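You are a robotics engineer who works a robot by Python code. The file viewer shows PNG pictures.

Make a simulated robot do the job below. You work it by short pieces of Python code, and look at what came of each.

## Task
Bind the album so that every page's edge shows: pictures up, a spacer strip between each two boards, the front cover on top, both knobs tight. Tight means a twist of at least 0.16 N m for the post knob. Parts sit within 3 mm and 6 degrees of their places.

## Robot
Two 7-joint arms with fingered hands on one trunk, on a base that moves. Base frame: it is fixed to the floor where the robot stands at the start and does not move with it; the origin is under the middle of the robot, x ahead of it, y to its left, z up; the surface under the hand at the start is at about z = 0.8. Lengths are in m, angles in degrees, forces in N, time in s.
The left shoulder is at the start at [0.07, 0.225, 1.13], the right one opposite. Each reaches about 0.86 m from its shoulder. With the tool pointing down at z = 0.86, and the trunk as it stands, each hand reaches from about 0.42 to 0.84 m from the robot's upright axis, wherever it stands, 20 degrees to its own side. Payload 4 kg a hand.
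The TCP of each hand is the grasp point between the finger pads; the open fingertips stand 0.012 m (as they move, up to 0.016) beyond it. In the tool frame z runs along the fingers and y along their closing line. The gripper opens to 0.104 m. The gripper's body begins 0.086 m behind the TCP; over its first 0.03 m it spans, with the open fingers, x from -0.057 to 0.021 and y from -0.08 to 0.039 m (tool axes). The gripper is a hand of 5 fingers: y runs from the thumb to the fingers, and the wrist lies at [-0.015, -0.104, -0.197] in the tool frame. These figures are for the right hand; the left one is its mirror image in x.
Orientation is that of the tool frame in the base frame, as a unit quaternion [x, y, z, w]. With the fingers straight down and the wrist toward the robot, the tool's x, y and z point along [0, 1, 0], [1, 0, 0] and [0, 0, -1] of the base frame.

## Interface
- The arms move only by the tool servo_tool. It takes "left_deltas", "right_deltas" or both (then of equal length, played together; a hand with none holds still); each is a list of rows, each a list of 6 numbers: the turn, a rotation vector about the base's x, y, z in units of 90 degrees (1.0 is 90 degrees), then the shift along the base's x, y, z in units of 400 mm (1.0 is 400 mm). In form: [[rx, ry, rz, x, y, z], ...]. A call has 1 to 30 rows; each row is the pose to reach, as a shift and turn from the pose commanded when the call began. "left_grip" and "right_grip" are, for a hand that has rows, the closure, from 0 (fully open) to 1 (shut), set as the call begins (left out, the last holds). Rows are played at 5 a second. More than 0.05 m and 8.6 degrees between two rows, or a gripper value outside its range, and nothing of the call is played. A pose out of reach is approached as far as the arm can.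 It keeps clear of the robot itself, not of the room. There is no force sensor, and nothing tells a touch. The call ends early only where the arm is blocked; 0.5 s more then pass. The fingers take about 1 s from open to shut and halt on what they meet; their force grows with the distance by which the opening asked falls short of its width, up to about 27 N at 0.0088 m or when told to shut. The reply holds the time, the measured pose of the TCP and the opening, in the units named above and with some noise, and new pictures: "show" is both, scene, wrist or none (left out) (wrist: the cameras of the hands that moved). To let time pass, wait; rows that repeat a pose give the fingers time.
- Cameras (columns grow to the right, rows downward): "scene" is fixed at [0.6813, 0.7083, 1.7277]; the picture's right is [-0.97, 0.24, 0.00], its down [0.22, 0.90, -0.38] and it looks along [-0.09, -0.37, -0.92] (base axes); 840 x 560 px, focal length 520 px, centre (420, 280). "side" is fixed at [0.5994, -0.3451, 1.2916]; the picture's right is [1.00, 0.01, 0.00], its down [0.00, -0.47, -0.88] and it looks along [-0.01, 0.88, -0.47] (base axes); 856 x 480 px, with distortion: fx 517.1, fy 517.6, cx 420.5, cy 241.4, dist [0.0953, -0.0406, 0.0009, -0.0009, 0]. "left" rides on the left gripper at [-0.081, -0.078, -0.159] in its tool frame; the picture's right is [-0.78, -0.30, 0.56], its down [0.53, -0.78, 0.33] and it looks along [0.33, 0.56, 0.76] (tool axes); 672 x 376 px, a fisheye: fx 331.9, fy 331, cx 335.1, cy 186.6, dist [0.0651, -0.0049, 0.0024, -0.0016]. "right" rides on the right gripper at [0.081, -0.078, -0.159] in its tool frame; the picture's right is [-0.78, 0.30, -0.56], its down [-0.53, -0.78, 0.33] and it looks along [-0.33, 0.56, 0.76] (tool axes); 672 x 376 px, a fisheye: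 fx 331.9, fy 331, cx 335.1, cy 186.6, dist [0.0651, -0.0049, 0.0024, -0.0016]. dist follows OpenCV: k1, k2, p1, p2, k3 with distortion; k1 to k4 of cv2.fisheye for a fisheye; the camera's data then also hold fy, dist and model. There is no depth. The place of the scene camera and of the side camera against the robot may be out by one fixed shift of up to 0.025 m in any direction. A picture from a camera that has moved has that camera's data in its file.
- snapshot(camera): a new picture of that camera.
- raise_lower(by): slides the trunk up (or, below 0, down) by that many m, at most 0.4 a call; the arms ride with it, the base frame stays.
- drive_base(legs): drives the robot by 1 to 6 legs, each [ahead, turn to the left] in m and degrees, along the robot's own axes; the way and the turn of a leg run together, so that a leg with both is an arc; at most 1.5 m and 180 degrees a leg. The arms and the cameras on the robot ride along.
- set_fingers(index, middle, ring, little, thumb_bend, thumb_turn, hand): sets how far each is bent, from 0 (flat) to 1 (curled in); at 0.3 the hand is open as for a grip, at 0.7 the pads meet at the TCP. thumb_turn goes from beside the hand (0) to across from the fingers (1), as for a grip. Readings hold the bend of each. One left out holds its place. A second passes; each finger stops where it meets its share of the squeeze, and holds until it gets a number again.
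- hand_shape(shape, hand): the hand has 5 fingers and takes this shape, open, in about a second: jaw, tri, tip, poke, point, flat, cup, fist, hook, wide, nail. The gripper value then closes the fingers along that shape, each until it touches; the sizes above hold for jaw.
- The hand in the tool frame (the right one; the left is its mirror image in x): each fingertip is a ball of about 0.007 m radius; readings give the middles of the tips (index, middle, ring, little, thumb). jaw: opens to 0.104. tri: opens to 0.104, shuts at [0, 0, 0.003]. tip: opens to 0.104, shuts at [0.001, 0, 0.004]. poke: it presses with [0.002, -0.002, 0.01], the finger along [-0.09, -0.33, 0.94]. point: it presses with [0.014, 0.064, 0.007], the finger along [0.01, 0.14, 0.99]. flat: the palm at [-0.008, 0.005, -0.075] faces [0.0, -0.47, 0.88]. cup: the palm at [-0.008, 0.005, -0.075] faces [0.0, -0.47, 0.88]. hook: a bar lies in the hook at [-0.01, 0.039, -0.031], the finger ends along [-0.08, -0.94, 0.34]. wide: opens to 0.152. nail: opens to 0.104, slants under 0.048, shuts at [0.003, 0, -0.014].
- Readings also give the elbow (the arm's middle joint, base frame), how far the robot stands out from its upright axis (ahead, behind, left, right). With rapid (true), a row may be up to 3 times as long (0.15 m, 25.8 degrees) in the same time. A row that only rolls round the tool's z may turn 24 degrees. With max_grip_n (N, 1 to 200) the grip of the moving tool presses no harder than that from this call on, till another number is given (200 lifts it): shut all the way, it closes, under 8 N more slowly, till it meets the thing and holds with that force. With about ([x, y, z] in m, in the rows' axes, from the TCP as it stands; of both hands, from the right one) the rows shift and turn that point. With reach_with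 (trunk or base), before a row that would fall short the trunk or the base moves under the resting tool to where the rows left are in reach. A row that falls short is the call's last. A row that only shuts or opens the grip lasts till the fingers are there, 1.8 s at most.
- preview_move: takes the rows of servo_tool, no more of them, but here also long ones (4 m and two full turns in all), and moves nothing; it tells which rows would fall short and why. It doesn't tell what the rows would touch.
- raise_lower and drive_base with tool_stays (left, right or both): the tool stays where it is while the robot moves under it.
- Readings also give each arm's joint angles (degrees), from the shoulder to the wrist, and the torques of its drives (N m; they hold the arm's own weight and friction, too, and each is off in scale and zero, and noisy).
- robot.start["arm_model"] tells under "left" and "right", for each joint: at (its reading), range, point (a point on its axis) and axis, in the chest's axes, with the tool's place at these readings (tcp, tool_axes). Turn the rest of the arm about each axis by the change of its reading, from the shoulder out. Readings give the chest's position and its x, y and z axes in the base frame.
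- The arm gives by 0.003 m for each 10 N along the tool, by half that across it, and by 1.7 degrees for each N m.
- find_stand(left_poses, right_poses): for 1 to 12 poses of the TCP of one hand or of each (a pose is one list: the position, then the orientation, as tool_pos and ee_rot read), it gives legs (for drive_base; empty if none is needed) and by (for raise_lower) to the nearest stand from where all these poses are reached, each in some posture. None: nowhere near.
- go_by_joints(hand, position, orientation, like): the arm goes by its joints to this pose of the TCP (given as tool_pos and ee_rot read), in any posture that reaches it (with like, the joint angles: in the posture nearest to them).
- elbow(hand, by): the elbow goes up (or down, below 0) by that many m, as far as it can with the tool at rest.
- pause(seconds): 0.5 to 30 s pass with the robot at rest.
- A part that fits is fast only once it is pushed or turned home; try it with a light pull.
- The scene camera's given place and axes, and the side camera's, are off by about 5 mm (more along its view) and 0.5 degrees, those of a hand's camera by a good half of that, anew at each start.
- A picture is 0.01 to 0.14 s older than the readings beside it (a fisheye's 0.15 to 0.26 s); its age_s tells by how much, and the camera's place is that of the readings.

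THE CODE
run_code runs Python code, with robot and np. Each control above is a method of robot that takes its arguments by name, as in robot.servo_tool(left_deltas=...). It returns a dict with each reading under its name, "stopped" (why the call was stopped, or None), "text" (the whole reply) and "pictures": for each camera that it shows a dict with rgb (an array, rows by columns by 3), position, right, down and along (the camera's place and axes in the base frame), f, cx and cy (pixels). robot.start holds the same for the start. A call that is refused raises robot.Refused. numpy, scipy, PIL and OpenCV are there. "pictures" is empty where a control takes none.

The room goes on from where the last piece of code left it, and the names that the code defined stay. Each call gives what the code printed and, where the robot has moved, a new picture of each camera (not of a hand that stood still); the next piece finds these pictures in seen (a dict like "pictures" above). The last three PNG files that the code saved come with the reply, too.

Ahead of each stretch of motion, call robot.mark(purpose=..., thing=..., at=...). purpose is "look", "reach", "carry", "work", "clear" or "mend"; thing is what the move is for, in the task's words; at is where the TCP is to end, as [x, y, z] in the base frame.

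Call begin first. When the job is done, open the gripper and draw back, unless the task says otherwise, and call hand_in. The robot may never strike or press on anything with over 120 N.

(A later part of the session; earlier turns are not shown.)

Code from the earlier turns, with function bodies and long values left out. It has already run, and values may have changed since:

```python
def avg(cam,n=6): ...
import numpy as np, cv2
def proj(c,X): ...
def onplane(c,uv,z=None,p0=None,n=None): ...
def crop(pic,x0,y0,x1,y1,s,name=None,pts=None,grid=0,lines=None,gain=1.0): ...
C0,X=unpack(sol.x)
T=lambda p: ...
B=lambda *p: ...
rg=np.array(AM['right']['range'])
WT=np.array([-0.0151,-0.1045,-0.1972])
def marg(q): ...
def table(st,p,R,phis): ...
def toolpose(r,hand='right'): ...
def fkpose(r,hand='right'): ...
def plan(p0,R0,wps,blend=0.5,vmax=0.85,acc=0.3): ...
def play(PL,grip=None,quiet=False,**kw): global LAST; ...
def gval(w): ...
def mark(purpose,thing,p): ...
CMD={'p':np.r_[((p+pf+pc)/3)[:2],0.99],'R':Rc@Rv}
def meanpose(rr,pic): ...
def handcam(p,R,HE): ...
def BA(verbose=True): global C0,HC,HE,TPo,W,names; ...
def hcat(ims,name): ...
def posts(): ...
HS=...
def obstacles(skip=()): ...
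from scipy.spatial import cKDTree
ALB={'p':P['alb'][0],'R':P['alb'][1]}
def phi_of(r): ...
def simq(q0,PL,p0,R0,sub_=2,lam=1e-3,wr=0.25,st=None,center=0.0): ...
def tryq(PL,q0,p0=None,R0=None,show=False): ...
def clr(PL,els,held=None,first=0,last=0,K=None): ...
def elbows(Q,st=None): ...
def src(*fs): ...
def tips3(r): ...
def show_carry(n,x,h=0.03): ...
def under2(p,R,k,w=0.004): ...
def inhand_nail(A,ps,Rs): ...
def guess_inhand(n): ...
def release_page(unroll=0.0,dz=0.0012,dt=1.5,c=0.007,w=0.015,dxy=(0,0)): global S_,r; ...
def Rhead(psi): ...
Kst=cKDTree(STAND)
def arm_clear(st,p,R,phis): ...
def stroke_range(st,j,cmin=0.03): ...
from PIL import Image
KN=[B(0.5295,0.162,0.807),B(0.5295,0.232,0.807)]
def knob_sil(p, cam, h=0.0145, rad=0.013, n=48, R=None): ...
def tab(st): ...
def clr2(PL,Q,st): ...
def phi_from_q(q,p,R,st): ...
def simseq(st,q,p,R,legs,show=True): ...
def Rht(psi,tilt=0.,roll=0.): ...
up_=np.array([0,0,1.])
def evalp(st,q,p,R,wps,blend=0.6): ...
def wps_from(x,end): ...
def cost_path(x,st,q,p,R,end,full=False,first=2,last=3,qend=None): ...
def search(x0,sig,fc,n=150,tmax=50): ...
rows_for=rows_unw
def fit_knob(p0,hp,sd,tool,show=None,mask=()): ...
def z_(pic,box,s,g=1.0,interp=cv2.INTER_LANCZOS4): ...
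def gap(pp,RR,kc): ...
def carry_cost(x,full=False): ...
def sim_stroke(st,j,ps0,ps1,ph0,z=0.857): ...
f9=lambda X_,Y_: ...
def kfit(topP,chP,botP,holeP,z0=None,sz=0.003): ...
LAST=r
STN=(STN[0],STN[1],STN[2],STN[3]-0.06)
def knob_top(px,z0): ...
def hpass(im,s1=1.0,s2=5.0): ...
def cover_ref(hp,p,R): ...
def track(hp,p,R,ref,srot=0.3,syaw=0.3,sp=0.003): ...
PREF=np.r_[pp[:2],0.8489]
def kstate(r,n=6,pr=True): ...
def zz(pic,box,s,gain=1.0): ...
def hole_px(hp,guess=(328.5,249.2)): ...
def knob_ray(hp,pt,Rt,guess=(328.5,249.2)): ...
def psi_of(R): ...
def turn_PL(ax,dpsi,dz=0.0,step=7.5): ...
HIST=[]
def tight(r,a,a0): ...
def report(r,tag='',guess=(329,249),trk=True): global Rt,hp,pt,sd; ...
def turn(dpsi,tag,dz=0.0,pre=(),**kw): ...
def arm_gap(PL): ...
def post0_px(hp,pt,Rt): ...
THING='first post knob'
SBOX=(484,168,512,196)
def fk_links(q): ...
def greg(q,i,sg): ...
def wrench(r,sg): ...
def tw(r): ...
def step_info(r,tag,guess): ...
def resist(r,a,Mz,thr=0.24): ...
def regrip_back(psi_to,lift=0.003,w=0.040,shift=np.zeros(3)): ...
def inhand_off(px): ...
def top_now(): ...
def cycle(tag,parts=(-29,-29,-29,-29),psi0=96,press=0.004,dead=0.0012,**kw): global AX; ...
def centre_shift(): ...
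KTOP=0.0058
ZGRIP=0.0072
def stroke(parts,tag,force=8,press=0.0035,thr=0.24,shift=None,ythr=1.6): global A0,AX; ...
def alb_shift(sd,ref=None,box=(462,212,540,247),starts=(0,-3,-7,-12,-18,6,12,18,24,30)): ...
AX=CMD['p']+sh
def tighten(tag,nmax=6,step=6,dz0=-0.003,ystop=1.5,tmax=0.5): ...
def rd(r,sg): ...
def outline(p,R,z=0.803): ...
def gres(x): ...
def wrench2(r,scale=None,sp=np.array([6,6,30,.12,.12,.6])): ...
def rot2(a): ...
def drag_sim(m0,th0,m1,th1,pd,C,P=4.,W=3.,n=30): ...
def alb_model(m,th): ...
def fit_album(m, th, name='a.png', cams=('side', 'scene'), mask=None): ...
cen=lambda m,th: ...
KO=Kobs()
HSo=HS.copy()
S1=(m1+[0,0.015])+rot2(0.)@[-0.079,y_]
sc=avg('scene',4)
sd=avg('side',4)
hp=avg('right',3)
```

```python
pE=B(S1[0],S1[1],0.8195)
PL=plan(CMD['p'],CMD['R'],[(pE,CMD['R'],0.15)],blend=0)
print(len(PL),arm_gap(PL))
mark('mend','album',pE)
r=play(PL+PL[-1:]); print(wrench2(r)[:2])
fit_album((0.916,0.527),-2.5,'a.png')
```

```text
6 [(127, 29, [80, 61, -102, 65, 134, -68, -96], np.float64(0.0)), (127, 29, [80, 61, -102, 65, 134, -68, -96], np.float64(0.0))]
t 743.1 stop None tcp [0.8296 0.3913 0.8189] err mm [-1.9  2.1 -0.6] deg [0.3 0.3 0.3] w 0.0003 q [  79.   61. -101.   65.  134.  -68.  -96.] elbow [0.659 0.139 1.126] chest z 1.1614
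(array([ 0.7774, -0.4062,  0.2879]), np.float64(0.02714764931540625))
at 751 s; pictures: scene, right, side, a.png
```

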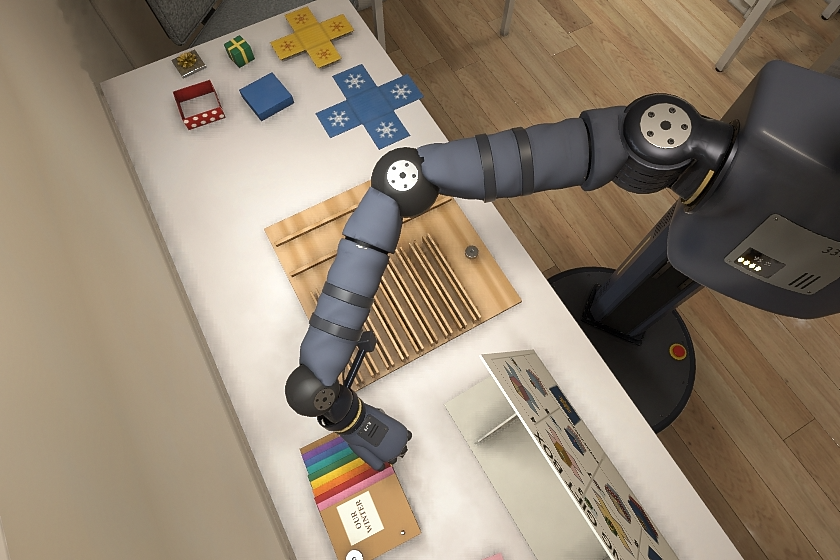

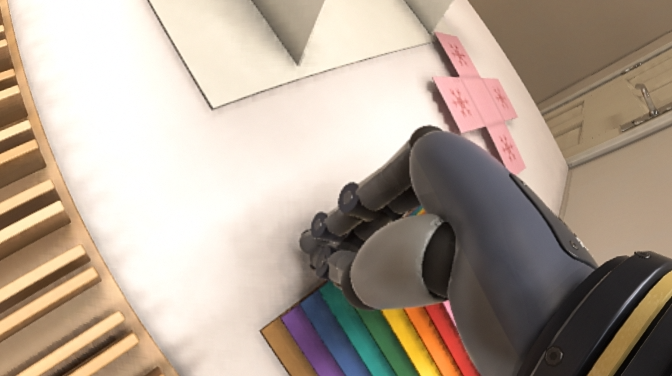

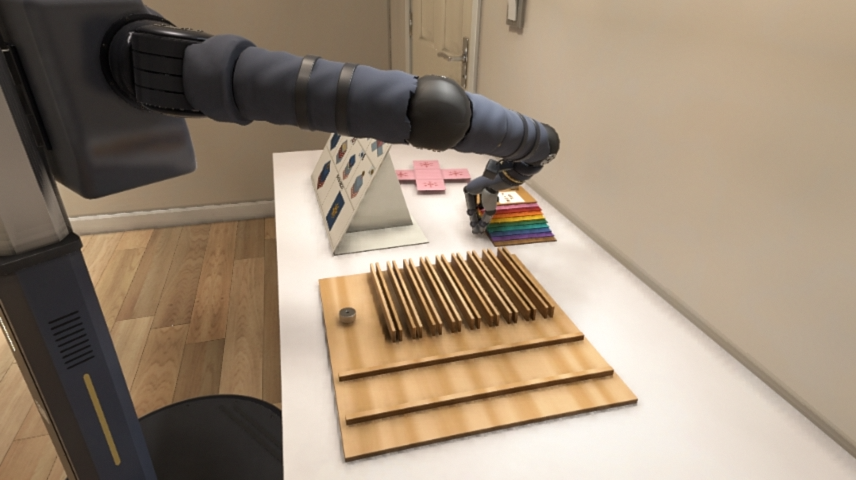

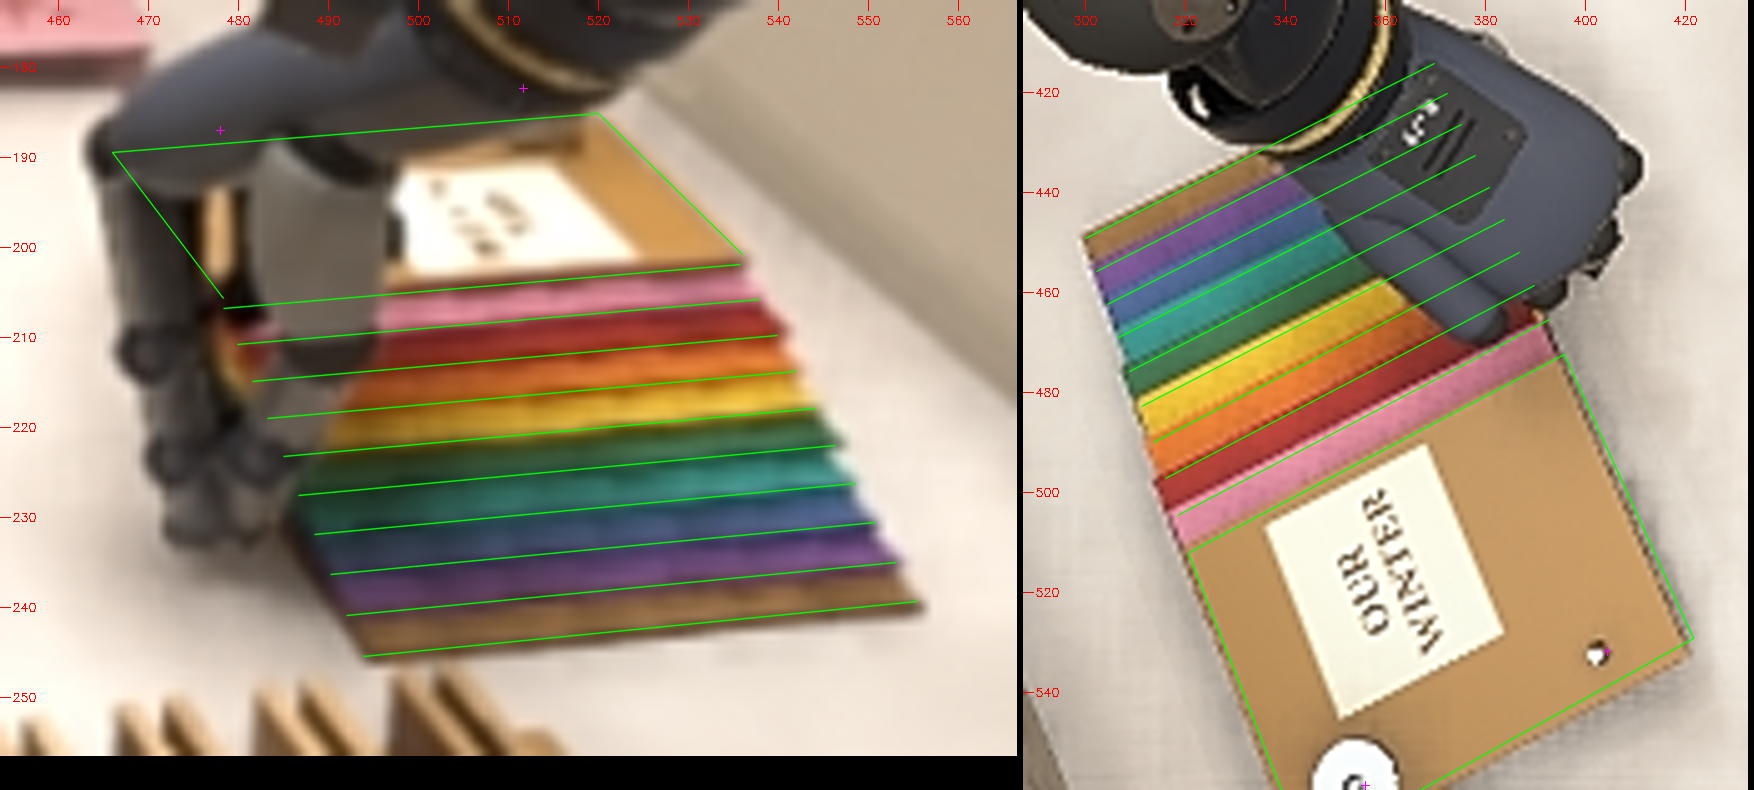

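```python
src(obstacles); src(simq); src(table); src(phi_of); src(marg); src(posts)
m0=np.array([0.9175,0.528]); th0=-2.7
ALB['p'],ALB['R']=alb_model(m0,th0)
print([T(p) for p in posts()])
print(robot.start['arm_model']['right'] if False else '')
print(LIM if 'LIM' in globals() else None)
```

```text
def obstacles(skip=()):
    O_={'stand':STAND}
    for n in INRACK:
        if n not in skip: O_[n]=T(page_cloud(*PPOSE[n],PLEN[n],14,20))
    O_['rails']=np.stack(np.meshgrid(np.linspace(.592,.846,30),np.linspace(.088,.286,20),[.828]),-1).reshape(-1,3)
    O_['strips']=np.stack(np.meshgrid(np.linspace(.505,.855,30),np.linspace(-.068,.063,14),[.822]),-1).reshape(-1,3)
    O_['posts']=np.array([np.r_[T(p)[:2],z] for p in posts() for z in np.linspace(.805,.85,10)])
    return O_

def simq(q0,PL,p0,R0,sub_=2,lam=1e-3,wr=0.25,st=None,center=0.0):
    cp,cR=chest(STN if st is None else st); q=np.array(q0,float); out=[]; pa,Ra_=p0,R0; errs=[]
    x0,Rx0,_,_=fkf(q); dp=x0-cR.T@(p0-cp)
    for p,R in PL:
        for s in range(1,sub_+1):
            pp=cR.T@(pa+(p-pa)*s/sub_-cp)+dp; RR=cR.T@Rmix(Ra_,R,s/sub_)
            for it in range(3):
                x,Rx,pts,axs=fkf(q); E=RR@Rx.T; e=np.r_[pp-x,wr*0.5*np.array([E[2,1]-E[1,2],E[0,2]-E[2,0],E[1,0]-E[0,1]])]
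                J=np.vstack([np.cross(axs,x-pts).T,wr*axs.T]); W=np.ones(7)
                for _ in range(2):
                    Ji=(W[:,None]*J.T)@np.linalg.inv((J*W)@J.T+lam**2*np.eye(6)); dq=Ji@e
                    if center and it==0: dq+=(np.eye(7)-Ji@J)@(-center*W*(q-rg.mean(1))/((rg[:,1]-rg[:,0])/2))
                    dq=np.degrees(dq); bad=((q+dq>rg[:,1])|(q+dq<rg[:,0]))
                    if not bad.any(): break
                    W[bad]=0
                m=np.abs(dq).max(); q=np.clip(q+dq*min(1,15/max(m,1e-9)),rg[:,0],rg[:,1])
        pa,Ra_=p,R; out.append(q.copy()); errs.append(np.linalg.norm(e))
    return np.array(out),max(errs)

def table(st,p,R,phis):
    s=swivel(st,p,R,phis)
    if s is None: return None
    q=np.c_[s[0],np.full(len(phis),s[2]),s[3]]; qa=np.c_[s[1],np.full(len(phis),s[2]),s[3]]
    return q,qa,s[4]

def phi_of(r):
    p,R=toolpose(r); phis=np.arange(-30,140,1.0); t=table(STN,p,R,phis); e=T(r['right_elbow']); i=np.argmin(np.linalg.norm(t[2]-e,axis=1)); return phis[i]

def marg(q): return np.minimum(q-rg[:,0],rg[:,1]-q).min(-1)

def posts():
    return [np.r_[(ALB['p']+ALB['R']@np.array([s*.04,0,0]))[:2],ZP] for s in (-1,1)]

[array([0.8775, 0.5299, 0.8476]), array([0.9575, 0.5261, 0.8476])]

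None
at 751 s; pictures: none, as the robot has not moved
```

```python
print(rg)
def alb_cloud():
    X=[]
    for j in range(10):
        for y in np.arange(-.191+.012*j,-.191+.012*(j+1)+1e-6 if j<9 else .0121,.004):
            for x in np.arange(-.065,.0651,.005): X.append([x,y,.004*j+.002])
    for x in (-.065,.065):
        for j in range(10):
            for y in np.arange(-.191+.012*j,.012,.005): X.append([x,y,.004*j])
    for a in np.arange(0,360,30):
        X.append([.04+.013*np.cos(np.radians(a)),.013*np.sin(np.radians(a)),.053])
    return T(ALB['p']+np.array(X)@ALB['R'].T)
def upd_KO():
    KO['album']=cKDTree(alb_cloud()); KO['posts']=cKDTree(obstacles()['posts'])
upd_KO()
for k in KO: print(k,KO[k].data.min(0),KO[k].data.max(0),len(KO[k].data))
HSc=HS.copy(); HS=HSo.copy()
q_now=np.array(LAST['right_joint angles'])
K0=KN[0]+0.0128*up_
# postures at the knob
for psi in (85,95,105,115,125):
    t=table(STN,K0,Rhead(psi),np.arange(20,110,10.))
    if t is None: print(psi,None); continue
    print(psi,[(int(ph),int(max(marg(a),marg(b)))) for ph,a,b in zip(np.arange(20,110,10),t[0],t[1])])
t=table(STN,K0,Rhead(105),np.arange(20,110,10.)); print(np.round(t[0])); print(np.round(t[1]))
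```

```text
[[ -66.  170.]
 [ -23.  147.]
 [-147.  147.]
 [   2.  144.]
 [-164.  164.]
 [-115.  115.]
 [-172.  172.]]
stand [0.512 0.383 0.8  ] [0.682 0.808 1.067] 900
rack [0.592 0.088 0.828] [0.846 0.286 0.828] 600
strips [ 0.505 -0.068  0.822] [0.855 0.063 0.822] 420
posts [0.8775 0.5261 0.805 ] [0.9575 0.5299 0.85  ] 20
album [0.8436 0.3342 0.8028] [0.983  0.543  0.8558] 2238
table [ 0.43  -0.15   0.803] [1.054 0.642 0.803] 3551
85 [(20, -15), (30, -6), (40, 2), (50, 11), (60, 14), (70, 7), (80, 0), (90, -2), (100, 2)]
95 [(20, -19), (30, -10), (40, -1), (50, 7), (60, 16), (70, 8), (80, 0), (90, 1), (100, 6)]
105 [(20, -23), (30, -14), (40, -5), (50, 3), (60, 12), (70, 9), (80, 1), (90, 5), (100, 10)]
115 [(20, -27), (30, -18), (40, -10), (50, 0), (60, 8), (70, 11), (80, 4), (90, 9), (100, 13)]
125 [(20, -31), (30, -22), (40, -14), (50, -5), (60, 4), (70, 12), (80, 7), (90, 12), (100, 17)]
[[ -16.    9.   70.  126.   71. -139.  -91.]
 [ -24.   12.   66.  126.   77. -130.  -87.]
 [ -32.   16.   63.  126.   83. -121.  -85.]
 [ -40.   20.   61.  126.   87. -112.  -84.]
 [ -48.   24.   59.  126.   91. -103.  -84.]
 [ -56.   29.   57.  126.   95.  -94.  -85.]
 [ -65.   34.   57.  126.   99.  -84.  -86.]
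 [ -74.   38.   57.  126.  104.  -75.  -88.]
 [ -83.   43.   58.  126.  109.  -67.  -90.]]
[[ 164.  171. -110.  126.   71. -139.  -91.]
 [ 156.  168. -114.  126.   77. -130.  -87.]
 [ 148.  164. -117.  126.   83. -121.  -85.]
 [ 140.  160. -119.  126.   87. -112.  -84.]
 [ 132.  156. -121.  126.   91. -103.  -84.]
 [ 124.  151. -123.  126.   95.  -94.  -85.]
 [ 115.  146. -123.  126.   99.  -84.  -86.]
 [ 106.  142. -123.  126.  104.  -75.  -88.]
 [  97.  137. -122.  126.  109.  -67.  -90.]]
at 751 s; pictures: none, as the robot has not moved
```

```python
for psi in (105,120,135,150):
    wps=[(B(0.812,0.383,0.835),Rhead(119)),(B(0.77,0.33,0.89),Rhead(119)),(K0+0.06*up_,Rhead(psi)),(K0,Rhead(psi))]
    PL=plan(CMD['p'],CMD['R'],wps,blend=0.4)
    for Q,e in tryq(PL,q_now):
        print(psi,len(PL),np.round(Q[-1]),'marg',int(marg(Q).min()),'e',round(e,4),'elbow',np.round(elbows(Q)[-1],3))
psi=120
wps=[(B(0.812,0.383,0.835),Rhead(119)),(B(0.77,0.33,0.89),Rhead(119)),(K0+0.06*up_,Rhead(psi)),(K0,Rhead(psi))]
PL=plan(CMD['p'],CMD['R'],wps,blend=0.4)
print(np.round(tryq(PL,q_now)[1][0]))
print(robot.preview_move(right_deltas=[[float(x) for x in row] for row in rows_for(CMD['p'],CMD['R'],PL)])['text'])
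```

```text
105 14 [  85.  132. -119.  125.  115.  -57.  -96.] marg 12 e 0.0 elbow [ 0.334 -0.066  1.169]
105 14 [  85.  132. -119.  125.  115.  -57.  -96.] marg 12 e 0.0 elbow [ 0.334 -0.066  1.169]
105 14 [  74.  128. -116.  125.  122.  -50. -101.] marg 15 e 0.0 elbow [ 0.36  -0.063  1.205]
120 14 [  84.  126. -118.  124.  115.  -64. -104.] marg 17 e 0.0 elbow [ 0.367 -0.066  1.17 ]
120 14 [  84.  126. -118.  124.  115.  -64. -104.] marg 17 e 0.0 elbow [ 0.367 -0.066  1.17 ]
120 14 [  71.  123. -112.  124.  122.  -56. -109.] marg 17 e 0.0 elbow [ 0.392 -0.061  1.206]
135 14 [  83.  121. -116.  123.  114.  -70. -112.] marg 18 e 0.0 elbow [ 0.398 -0.064  1.171]
135 14 [  83.  121. -116.  123.  114.  -70. -112.] marg 18 e 0.0 elbow [ 0.398 -0.063  1.171]
135 14 [  68.  118. -109.  123.  119.  -63. -116.] marg 18 e 0.0 elbow [ 0.422 -0.057  1.205]
150 14 [  82.  116. -115.  123.  111.  -75. -119.] marg 18 e 0.0 elbow [ 0.427 -0.059  1.17 ]
150 14 [  82.  116. -115.  123.  111.  -75. -119.] marg 18 e 0.0 elbow [ 0.427 -0.059  1.17 ]
150 14 [  66.  114. -105.  123.  116.  -68. -122.] marg 18 e 0.0 elbow [ 0.447 -0.051  1.201]
[[  80.   62. -101.   67.  133.  -67.  -94.]
 [  81.   66. -101.   73.  132.  -67.  -92.]
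 [  84.   72. -101.   81.  130.  -68.  -89.]
 [  87.   79. -101.   88.  128.  -70.  -86.]
 [  88.   86. -101.   96.  126.  -70.  -85.]
 [  87.   93. -101.  103.  125.  -69.  -85.]
 [  87.  100. -102.  110.  124.  -69.  -86.]
 [  86.  107. -102.  115.  123.  -69.  -87.]
 [  85.  114. -103.  120.  122.  -70.  -90.]
 [  84.  121. -104.  124.  121.  -71.  -94.]
 [  83.  128. -106.  127.  120.  -72.  -98.]
 [  83.  129. -112.  126.  117.  -68. -102.]
 [  84.  127. -116.  124.  116.  -65. -104.]
 [  84.  126. -118.  124.  115.  -64. -104.]]
every row is in reach
right fingertips at the last pose, as now bent (base frame): [[0.459, 0.293, 0.815], [0.473, 0.305, 0.816], [0.486, 0.313, 0.884], [0.495, 0.321, 0.89], [0.468, 0.296, 0.817]]
at 753 s; pictures: scene, side
```

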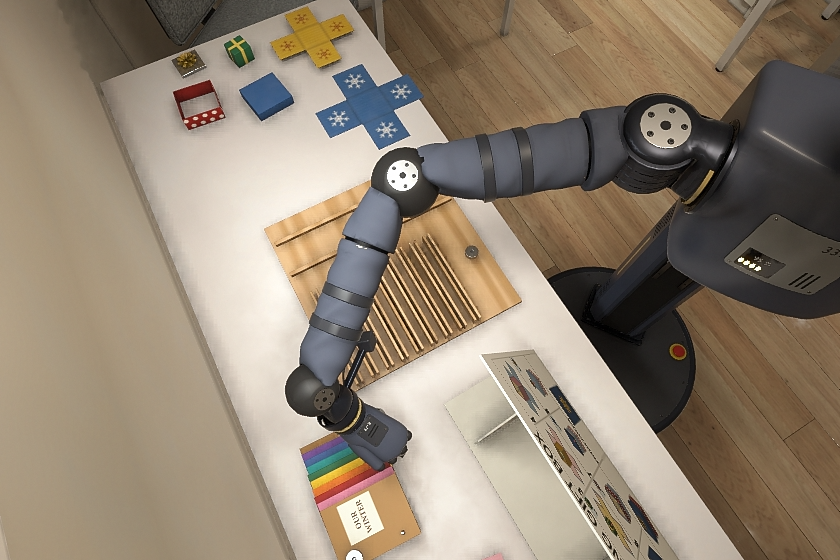

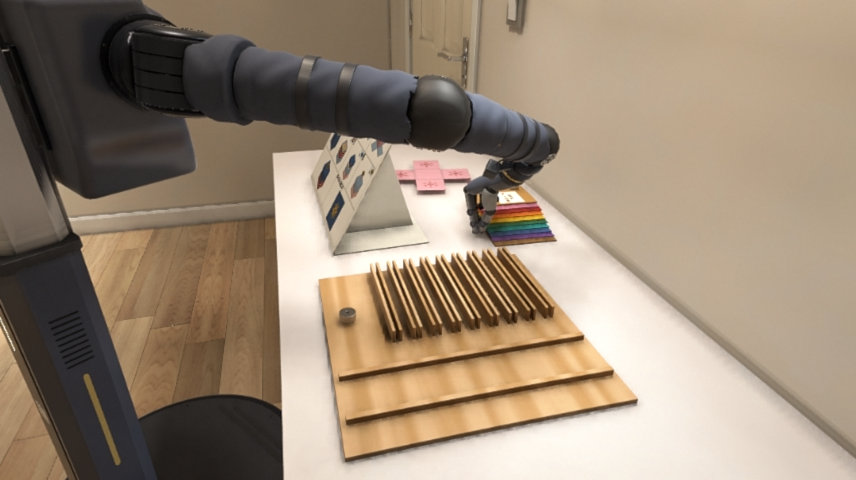

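```python
P0=posts()[0]; P0[2]=0.8489
psiK=125
wps=[(B(0.812,0.383,0.835),Rhead(119)),(B(0.77,0.33,0.89),Rhead(119)),(K0+0.06*up_,Rhead(psiK)),(K0,Rhead(psiK))]
PL=plan(CMD['p'],CMD['R'],wps,blend=0.4); Q1,e=tryq(PL,q_now)[1]
print(clr(PL,elbows(Q1),K=KO,first=2))
def gapQ(PL,Q): return np.array([(Kst.query(np.linspace(el,T(pp+RR@WT),14))[0]-np.linspace(.052,.042,14)).min() for (pp,RR),el in zip(PL,elbows(Q))])
for psiP in (110,125,140,155):
    wps=[(K0+0.06*up_,Rhead(psiK)),(B(0.80,0.38,0.91),Rhead((psiK+psiP)/2)),(P0+0.04*up_,Rhead(psiP)),(P0+0.008*up_,Rhead(psiP))]
    PL2=plan(K0,Rhead(psiK),wps,blend=0.4); Q2,e=simq(Q1[-1],PL2,K0,Rhead(psiK),lam=0.02)
    print(psiP,len(PL2),np.round(Q2[-1]),int(marg(Q2).min()),round(e,4),np.round(elbows(Q2)[-1],3)); print('   ',clr(PL2,elbows(Q2),K=KO,first=2,last=2))
    pe=PL2[-1][0]; PL3=[(pe,Rhead(a)) for a in np.arange(psiP-7.5,-31,-7.5)]; Q3,e=simq(Q2[-1],PL3,pe,Rhead(psiP),lam=0.02)
    g=gapQ(PL3,Q3); print('    ',[(int(psi_of(R)),int(a*1000),int(m)) for (p,R),a,m in zip(PL3,g,marg(Q3))][::2],round(e,4))
```

```text
{'hand-stand': (0.087, 6), 'hand-rack': (0.034, 13), 'hand-strips': (0.064, 13), 'hand-posts': (0.144, 2), 'hand-album': (0.055, 2), 'hand-table': (0.005, 13), 'hand-wall': (0.16, 2), 'arm-stand': (0.155, 2), 'arm-rack': (0.147, 13), 'arm-strips': (0.154, 13), 'arm-posts': (0.285, 2), 'arm-album': (0.216, 2), 'arm-table': (0.172, 13), 'arm-wall': (0.165, 2)}
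110 17 [ 82.  40. -97.  45. 132. -68. -82.] 17 0.0001 [0.684 0.254 1.12 ]
    {'hand-stand': (0.069, 7), 'hand-rack': (0.046, 3), 'hand-strips': (0.099, 2), 'hand-posts': (0.025, 14), 'hand-album': (0.031, 14), 'hand-table': (0.063, 2), 'hand-wall': (0.094, 14), 'arm-stand': (0.081, 14), 'arm-rack': (0.206, 2), 'arm-strips': (0.214, 2), 'arm-posts': (0.211, 14), 'arm-album': (0.198, 14), 'arm-table': (0.231, 2), 'arm-wall': (0.099, 14)}
     [(102, 73, 33), (87, 80, 39), (72, 75, 35), (57, 63, 22), (42, 49, 14), (27, 36, 15), (12, 28, 16), (-2, 26, 18), (-17, 26, 19)] 0.0003
125 17 [  81.   30.  -96.   26.  133.  -83. -100.] 17 0.0003 [0.679 0.31  1.112]
    {'hand-stand': (0.07, 7), 'hand-rack': (0.046, 3), 'hand-strips': (0.099, 2), 'hand-posts': (0.025, 14), 'hand-album': (0.031, 14), 'hand-table': (0.063, 2), 'hand-wall': (0.073, 14), 'arm-stand': (0.056, 14), 'arm-rack': (0.206, 2), 'arm-strips': (0.214, 2), 'arm-posts': (0.203, 14), 'arm-album': (0.193, 14), 'arm-table': (0.231, 2), 'arm-wall': (0.077, 14)}
     [(117, 49, 30), (102, 74, 33), (87, 80, 38), (72, 75, 34), (57, 63, 21), (42, 49, 12), (27, 36, 13), (12, 29, 15), (-2, 27, 16), (-17, 27, 17)] 0.0003
140 17 [  81.   20.  -97.    7.  131.  -96. -119.] 5 0.0106 [0.665 0.368 1.106]
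    {'hand-stand': (0.069, 7), 'hand-rack': (0.046, 3), 'hand-strips': (0.099, 2), 'hand-posts': (0.027, 14), 'hand-album': (0.031, 14), 'hand-table': (0.063, 2), 'hand-wall': (0.056, 14), 'arm-stand': (0.005, 14), 'arm-rack': (0.206, 2), 'arm-strips': (0.214, 2), 'arm-posts': (0.197, 14), 'arm-album': (0.188, 14), 'arm-table': (0.231, 2), 'arm-wall': (0.06, 14)}
     [(132, -18, 1), (117, -18, 1), (102, -17, 1), (87, -17, 1), (72, -20, 1), (57, -23, 1), (42, -23, 1), (27, -21, 1), (12, -20, 1), (-2, -20, 1), (-17, -18, 1)] 0.1439
155 17 [  82.   23.  -98.   18.  128.  -97. -126.] 6 0.0269 [0.672 0.35  1.114]
    {'hand-stand': (0.067, 7), 'hand-rack': (0.046, 3), 'hand-strips': (0.099, 2), 'hand-posts': (0.028, 14), 'hand-album': (0.031, 14), 'hand-table': (0.063, 2), 'hand-wall': (0.045, 14), 'arm-stand': (0.002, 14), 'arm-rack': (0.206, 2), 'arm-strips': (0.214, 2), 'arm-posts': (0.192, 14), 'arm-album': (0.185, 14), 'arm-table': (0.231, 2), 'arm-wall': (0.049, 14)}
     [(147, -15, 4), (132, -19, 0), (117, -18, 0), (102, -17, 0), (87, -17, 0), (72, -20, 0), (57, -23, 0), (42, -21, 0), (27, -20, 0), (12, -19, 0), (-2, -18, 0), (-17, -16, 0)] 0.1639
at 753 s; pictures: none, as the robot has not moved
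```

```python
psiK=118
wps=[(B(0.815,0.388,0.828),Rhead(119),0.4),(B(0.77,0.34,0.885),Rhead(119)),(K0+B(0.03,0.03,0.065),Rhead(psiK)),(K0+0.04*up_,Rhead(psiK))]
PL=plan(CMD['p'],CMD['R'],wps,blend=0.35); Q1,e=tryq(PL,q_now)[1]
print(len(PL),clr(PL,elbows(Q1),K=KO,first=1)); print(np.round([T(p) for p,_ in PL],3)); print(np.round(Q1[-1]),marg(Q1).min())
mark('reach','second post knob',K0)
r=play(PL+PL[-1:])
hp=avg('right',5); p,R=meanpose(r,hp); hc=handcam(p,R,HE)
ring=lambda c,z,rad=0.013: c+np.c_[rad*np.cos(np.linspace(0,2*np.pi,40)),rad*np.sin(np.linspace(0,2*np.pi,40)),np.full(40,z)]
uv=proj(hc,KN[0]+0.014*up_)[0]; print(uv)
hcat([crop(hp,uv[0]-45,uv[1]-40,uv[0]+45,uv[1]+45,9,grid=10,lines=[proj(hc,ring(KN[0],0.014))],gain=1.4)],'a.png')
```

```text
13 {'hand-stand': (0.08, 5), 'hand-rack': (0.045, 6), 'hand-strips': (0.079, 12), 'hand-posts': (0.112, 1), 'hand-album': (0.022, 1), 'hand-table': (0.02, 1), 'hand-wall': (0.143, 1), 'arm-stand': (0.147, 1), 'arm-rack': (0.164, 1), 'arm-strips': (0.193, 12), 'arm-posts': (0.253, 1), 'arm-album': (0.186, 1), 'arm-table': (0.187, 1), 'arm-wall': (0.148, 1)}
[[0.826 0.388 0.823]
 [0.812 0.381 0.834]
 [0.794 0.365 0.855]
 [0.771 0.342 0.879]
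 [0.739 0.318 0.885]
 [0.705 0.295 0.885]
 [0.672 0.271 0.885]
 [0.638 0.248 0.885]
 [0.605 0.224 0.885]
 [0.572 0.2   0.884]
 [0.547 0.179 0.874]
 [0.534 0.166 0.863]
 [0.53  0.162 0.86 ]]
[  83.  131. -110.  127.  118.  -69. -100.] 16.439506006768767
t 757.1 stop None tcp [0.5282 0.1642 0.8578] err mm [-1.3  2.2 -2. ] deg [0.1 0.  0.1] w 0.0003 q [  81.  130. -109.  127.  119.  -68. -101.] elbow [ 0.344 -0.061  1.186] chest z 1.1612
[295.7079 262.943 ]
at 757 s; pictures: scene, right, side, a.png
```

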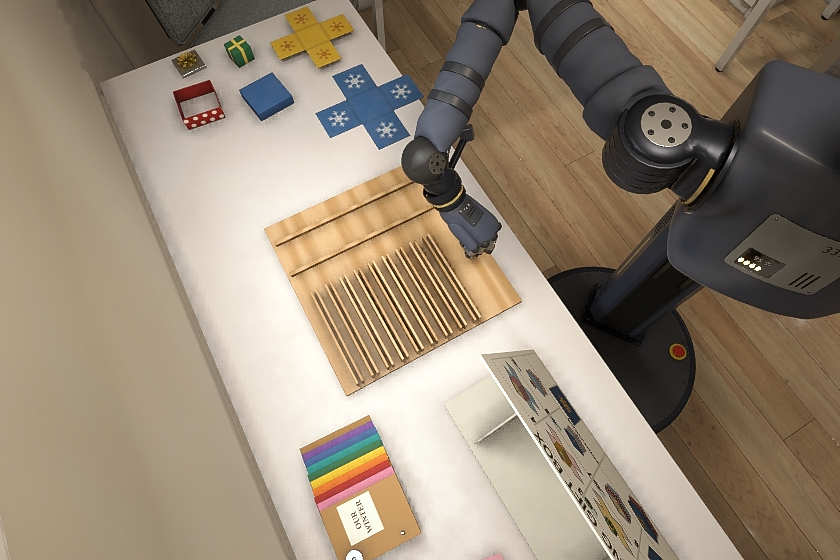

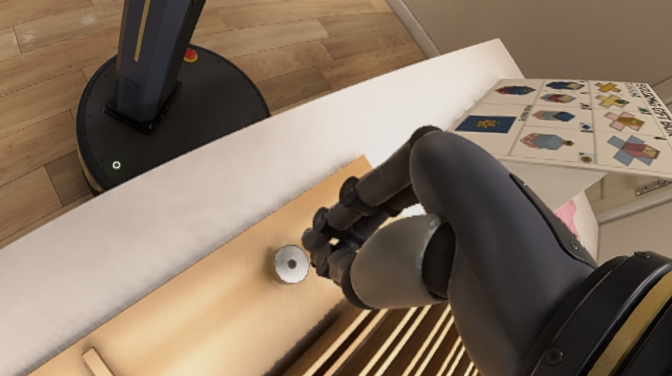

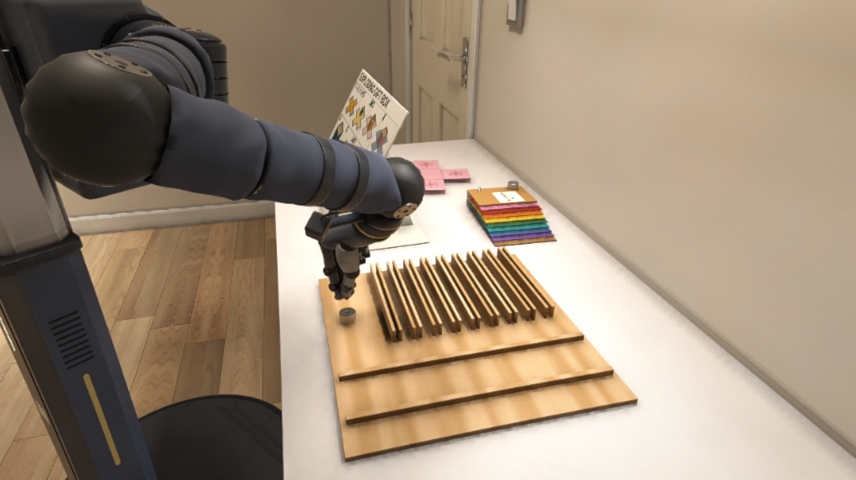

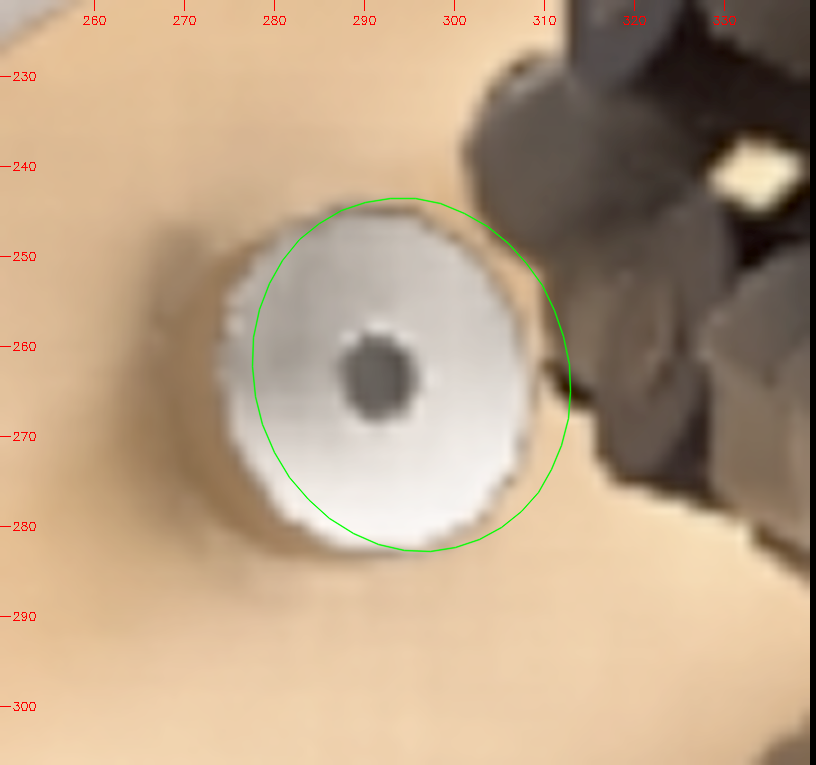

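```python
px=hole_px(hp,(291.5,263.5)); print(px)
for z in (0.818,0.821,0.824): print(z,T(onplane(hc,np.array([px]),z=z)[0]))
print('pose',T(p),'cmd',T(CMD['p']),'fk',T(fkpose(r)[0]),'read',T(toolpose(r)[0]))
print('held knob in tool',knob_top((327.6,249.4),-0.0012))
SDk=avg('side',10); SCk=avg('scene',10)
c=C0['side']; uv=proj(c,KN[0]+0.014*up_)[0]
im1=crop(SDk,uv[0]-14,uv[1]-10,uv[0]+14,uv[1]+16,24,grid=5,lines=[proj(c,ring(KN[0],0.014))],gain=1.4)
uv=proj(c,P0)[0]; print('post side',uv)
im2=crop(SDk,uv[0]-12,uv[1]-12,uv[0]+48,uv[1]+14,14,grid=5,pts=proj(c,np.array([P0,posts()[1]+0.007*up_])),gain=1.2)
hcat([im1,im2],'a.png')
c=C0['scene']; uv=proj(c,P0)[0]; print('post scene',uv)
hcat([crop(SCk,uv[0]-12,uv[1]-12,uv[0]+12,uv[1]+12,24,grid=5,pts=proj(c,np.array([P0])),gain=1.2)],'b.png')
fit_album(m0,th0,'c.png')
```

```text
[291.3044 263.3863]
0.818 [0.5284 0.1607 0.818 ]
0.821 [0.5279 0.1592 0.821 ]
0.824 [0.5274 0.1576 0.824 ]
pose [0.5284 0.1634 0.8575] cmd [0.5295 0.162  0.8598] fk [0.5283 0.1628 0.8582] read [0.5282 0.1642 0.8578]
held knob in tool [ 0.0001  0.0005 -0.0012]
post side [478.4223 186.7179]
post scene [403.8407 532.9817]
at 757 s; pictures: a.png, b.png, c.png
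```

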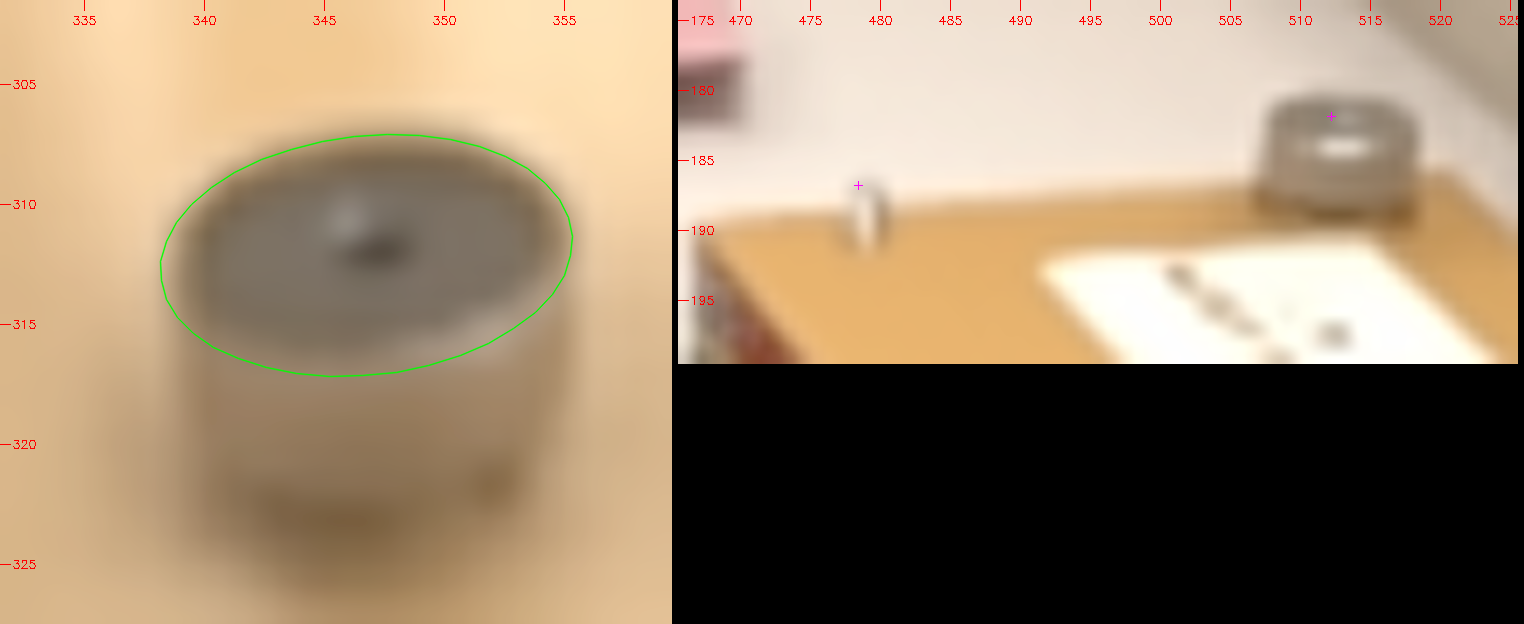

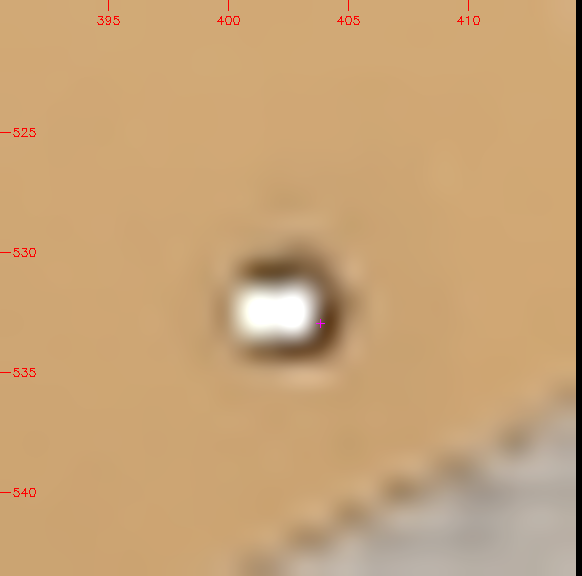

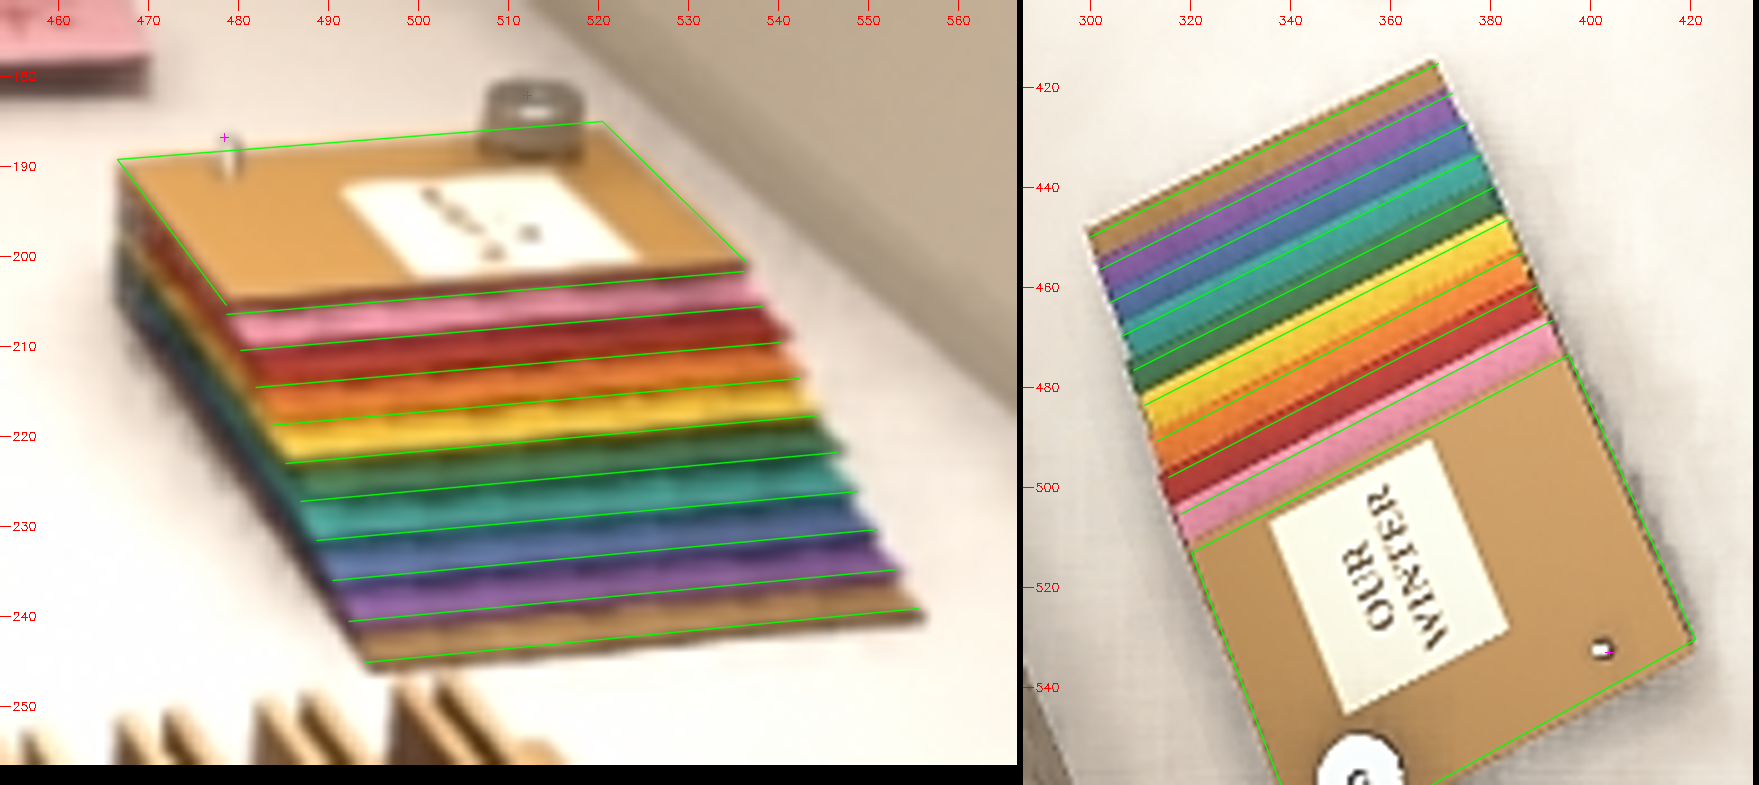

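```python
KG=B(0.5291,0.1587,0.8213)
p_=CMD['p'].copy(); Rk=CMD['R']
PL=[(p_+(KG-p_)*np.array([a,a,b]),Rk) for a,b in ((0.3,0.08),(0.7,0.25),(1,0.48),(1,0.7),(1,0.88),(1,1),(1,1),(1,1))]
mark('reach','second post knob',KG)
r=play(PL,grip=gval(0.037),max_grip_n=10)
hp=avg('right',5); px=hole_px(hp,(328,249)); print(px,'tool',knob_top(px,-0.0015)); tips3(r); print(wrench2(r)[:2])
sd=avg('side',4)
hcat([z_(hp,(275,205,375,295),8,1.5),zz(sd,(325,290,370,332),16,1.6)],'a.png')
```

```text
t 758.8 stop None tcp [0.5284 0.1591 0.8196] err mm [-0.7  0.4 -1.7] deg [0.1 0.  0.1] w 0.0387 q [  84.  127. -118.  123.  116.  -63. -104.] elbow [ 0.364 -0.063  1.176] chest z 1.1646
[330.6705 251.3301] tool [-0.002   0.0003 -0.0015]
tips [[8.6, 25.1, 4.3], [-9.1, 24.8, 4.2], [-0.8, -27.1, 2.0]] roll 1 pitch 2 [0.56, 0.56, 0.95, 0.96, 0.54, 1.0]
(array([-0.0509, -0.6867,  1.57  ]), np.float64(0.008636406370012336))
at 759 s; pictures: scene, right, side, a.png
```

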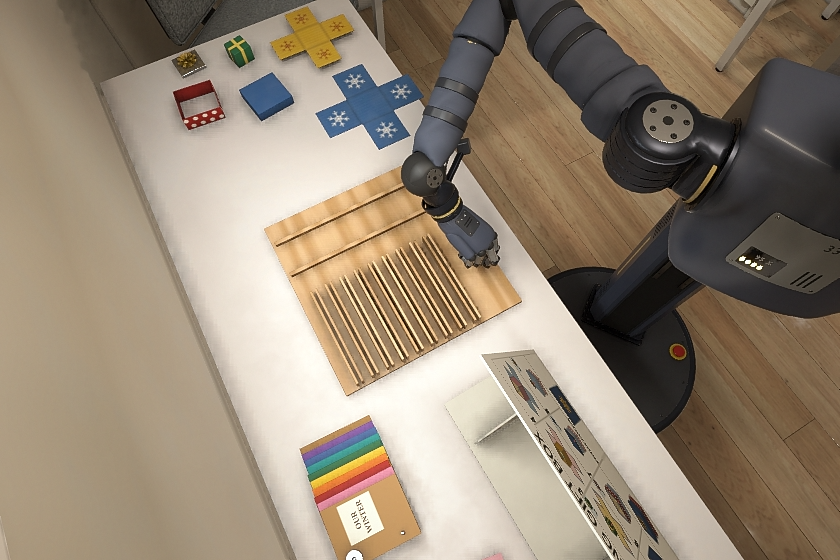

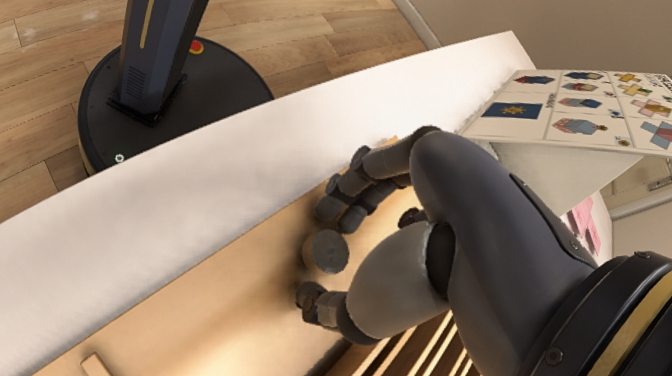

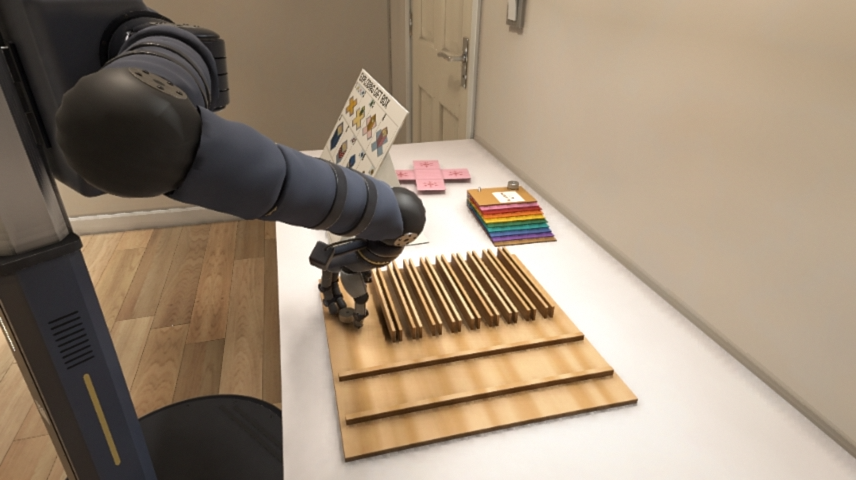

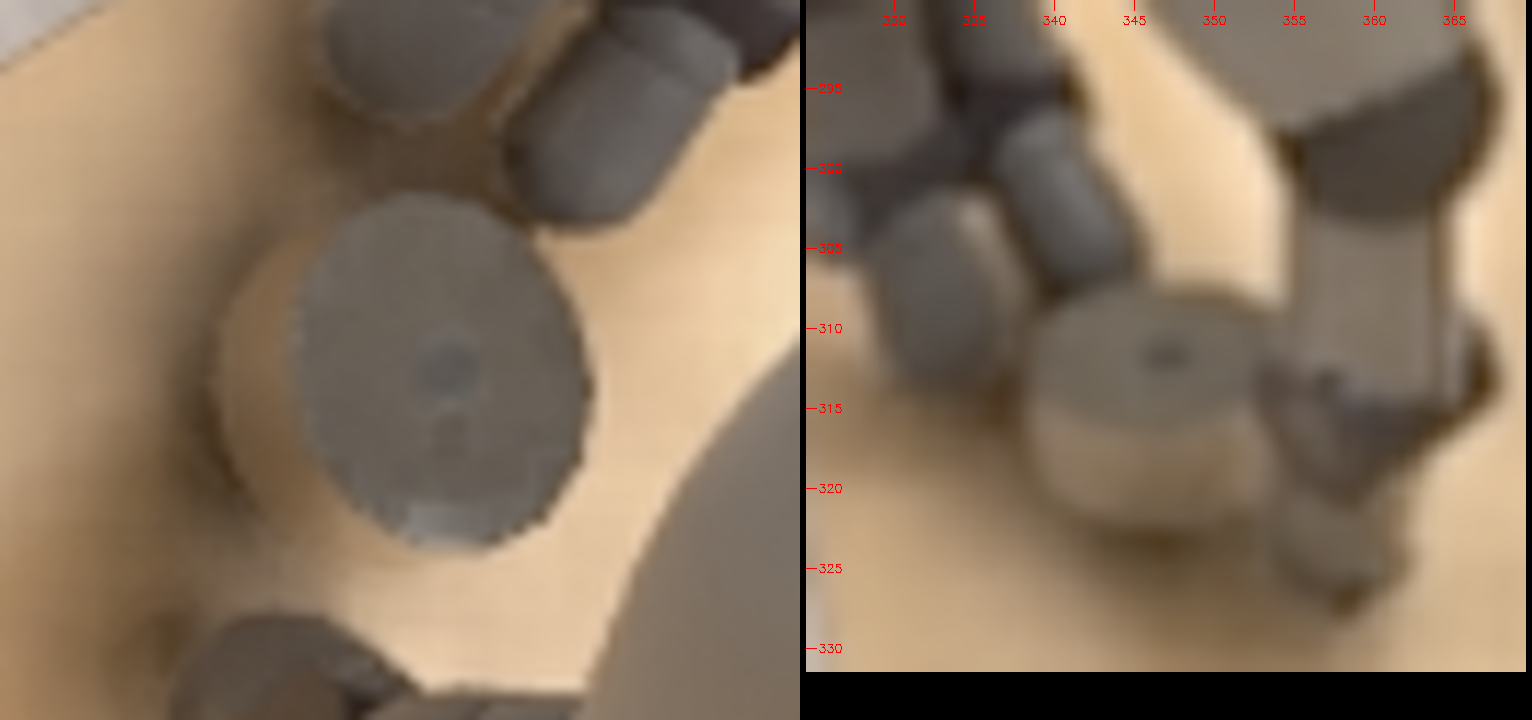

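```python
mark('reach','second post knob',KG)
r=play([(CMD['p'],CMD['R'])],grip=1.0,max_grip_n=10)
hp=avg('right',6); px=hole_px(hp,(329,250)); print(px,'tool',knob_top(px,-0.0015)); tips3(r); print(wrench2(r)[:2])
sd=avg('side',4); HPg=hp
hcat([z_(hp,(275,205,375,295),8,1.5),zz(sd,(325,290,370,332),16,1.6)],'a.png')
```

```text
t 760.3 stop None tcp [0.5283 0.1589 0.8197] err mm [-0.8  0.2 -1.6] deg [0.1 0.  0.1] w 0.0211 q [  84.  127. -118.  123.  116.  -63. -104.] elbow [ 0.365 -0.061  1.173] chest z 1.1646
[332.3618 246.0887] tool [-0.0019  0.0037 -0.0015]
tips [[9.3, 11.7, 4.2], [-8.5, 15.8, 4.0], [0.1, -22.2, 3.0]] roll -13 pitch 2 [0.66, 0.64, 0.95, 0.96, 0.59, 1.0]
(array([ 0.2629, -0.4176,  0.0193]), np.float64(0.022840147197632686))
at 760 s; pictures: scene, right, side, a.png
```

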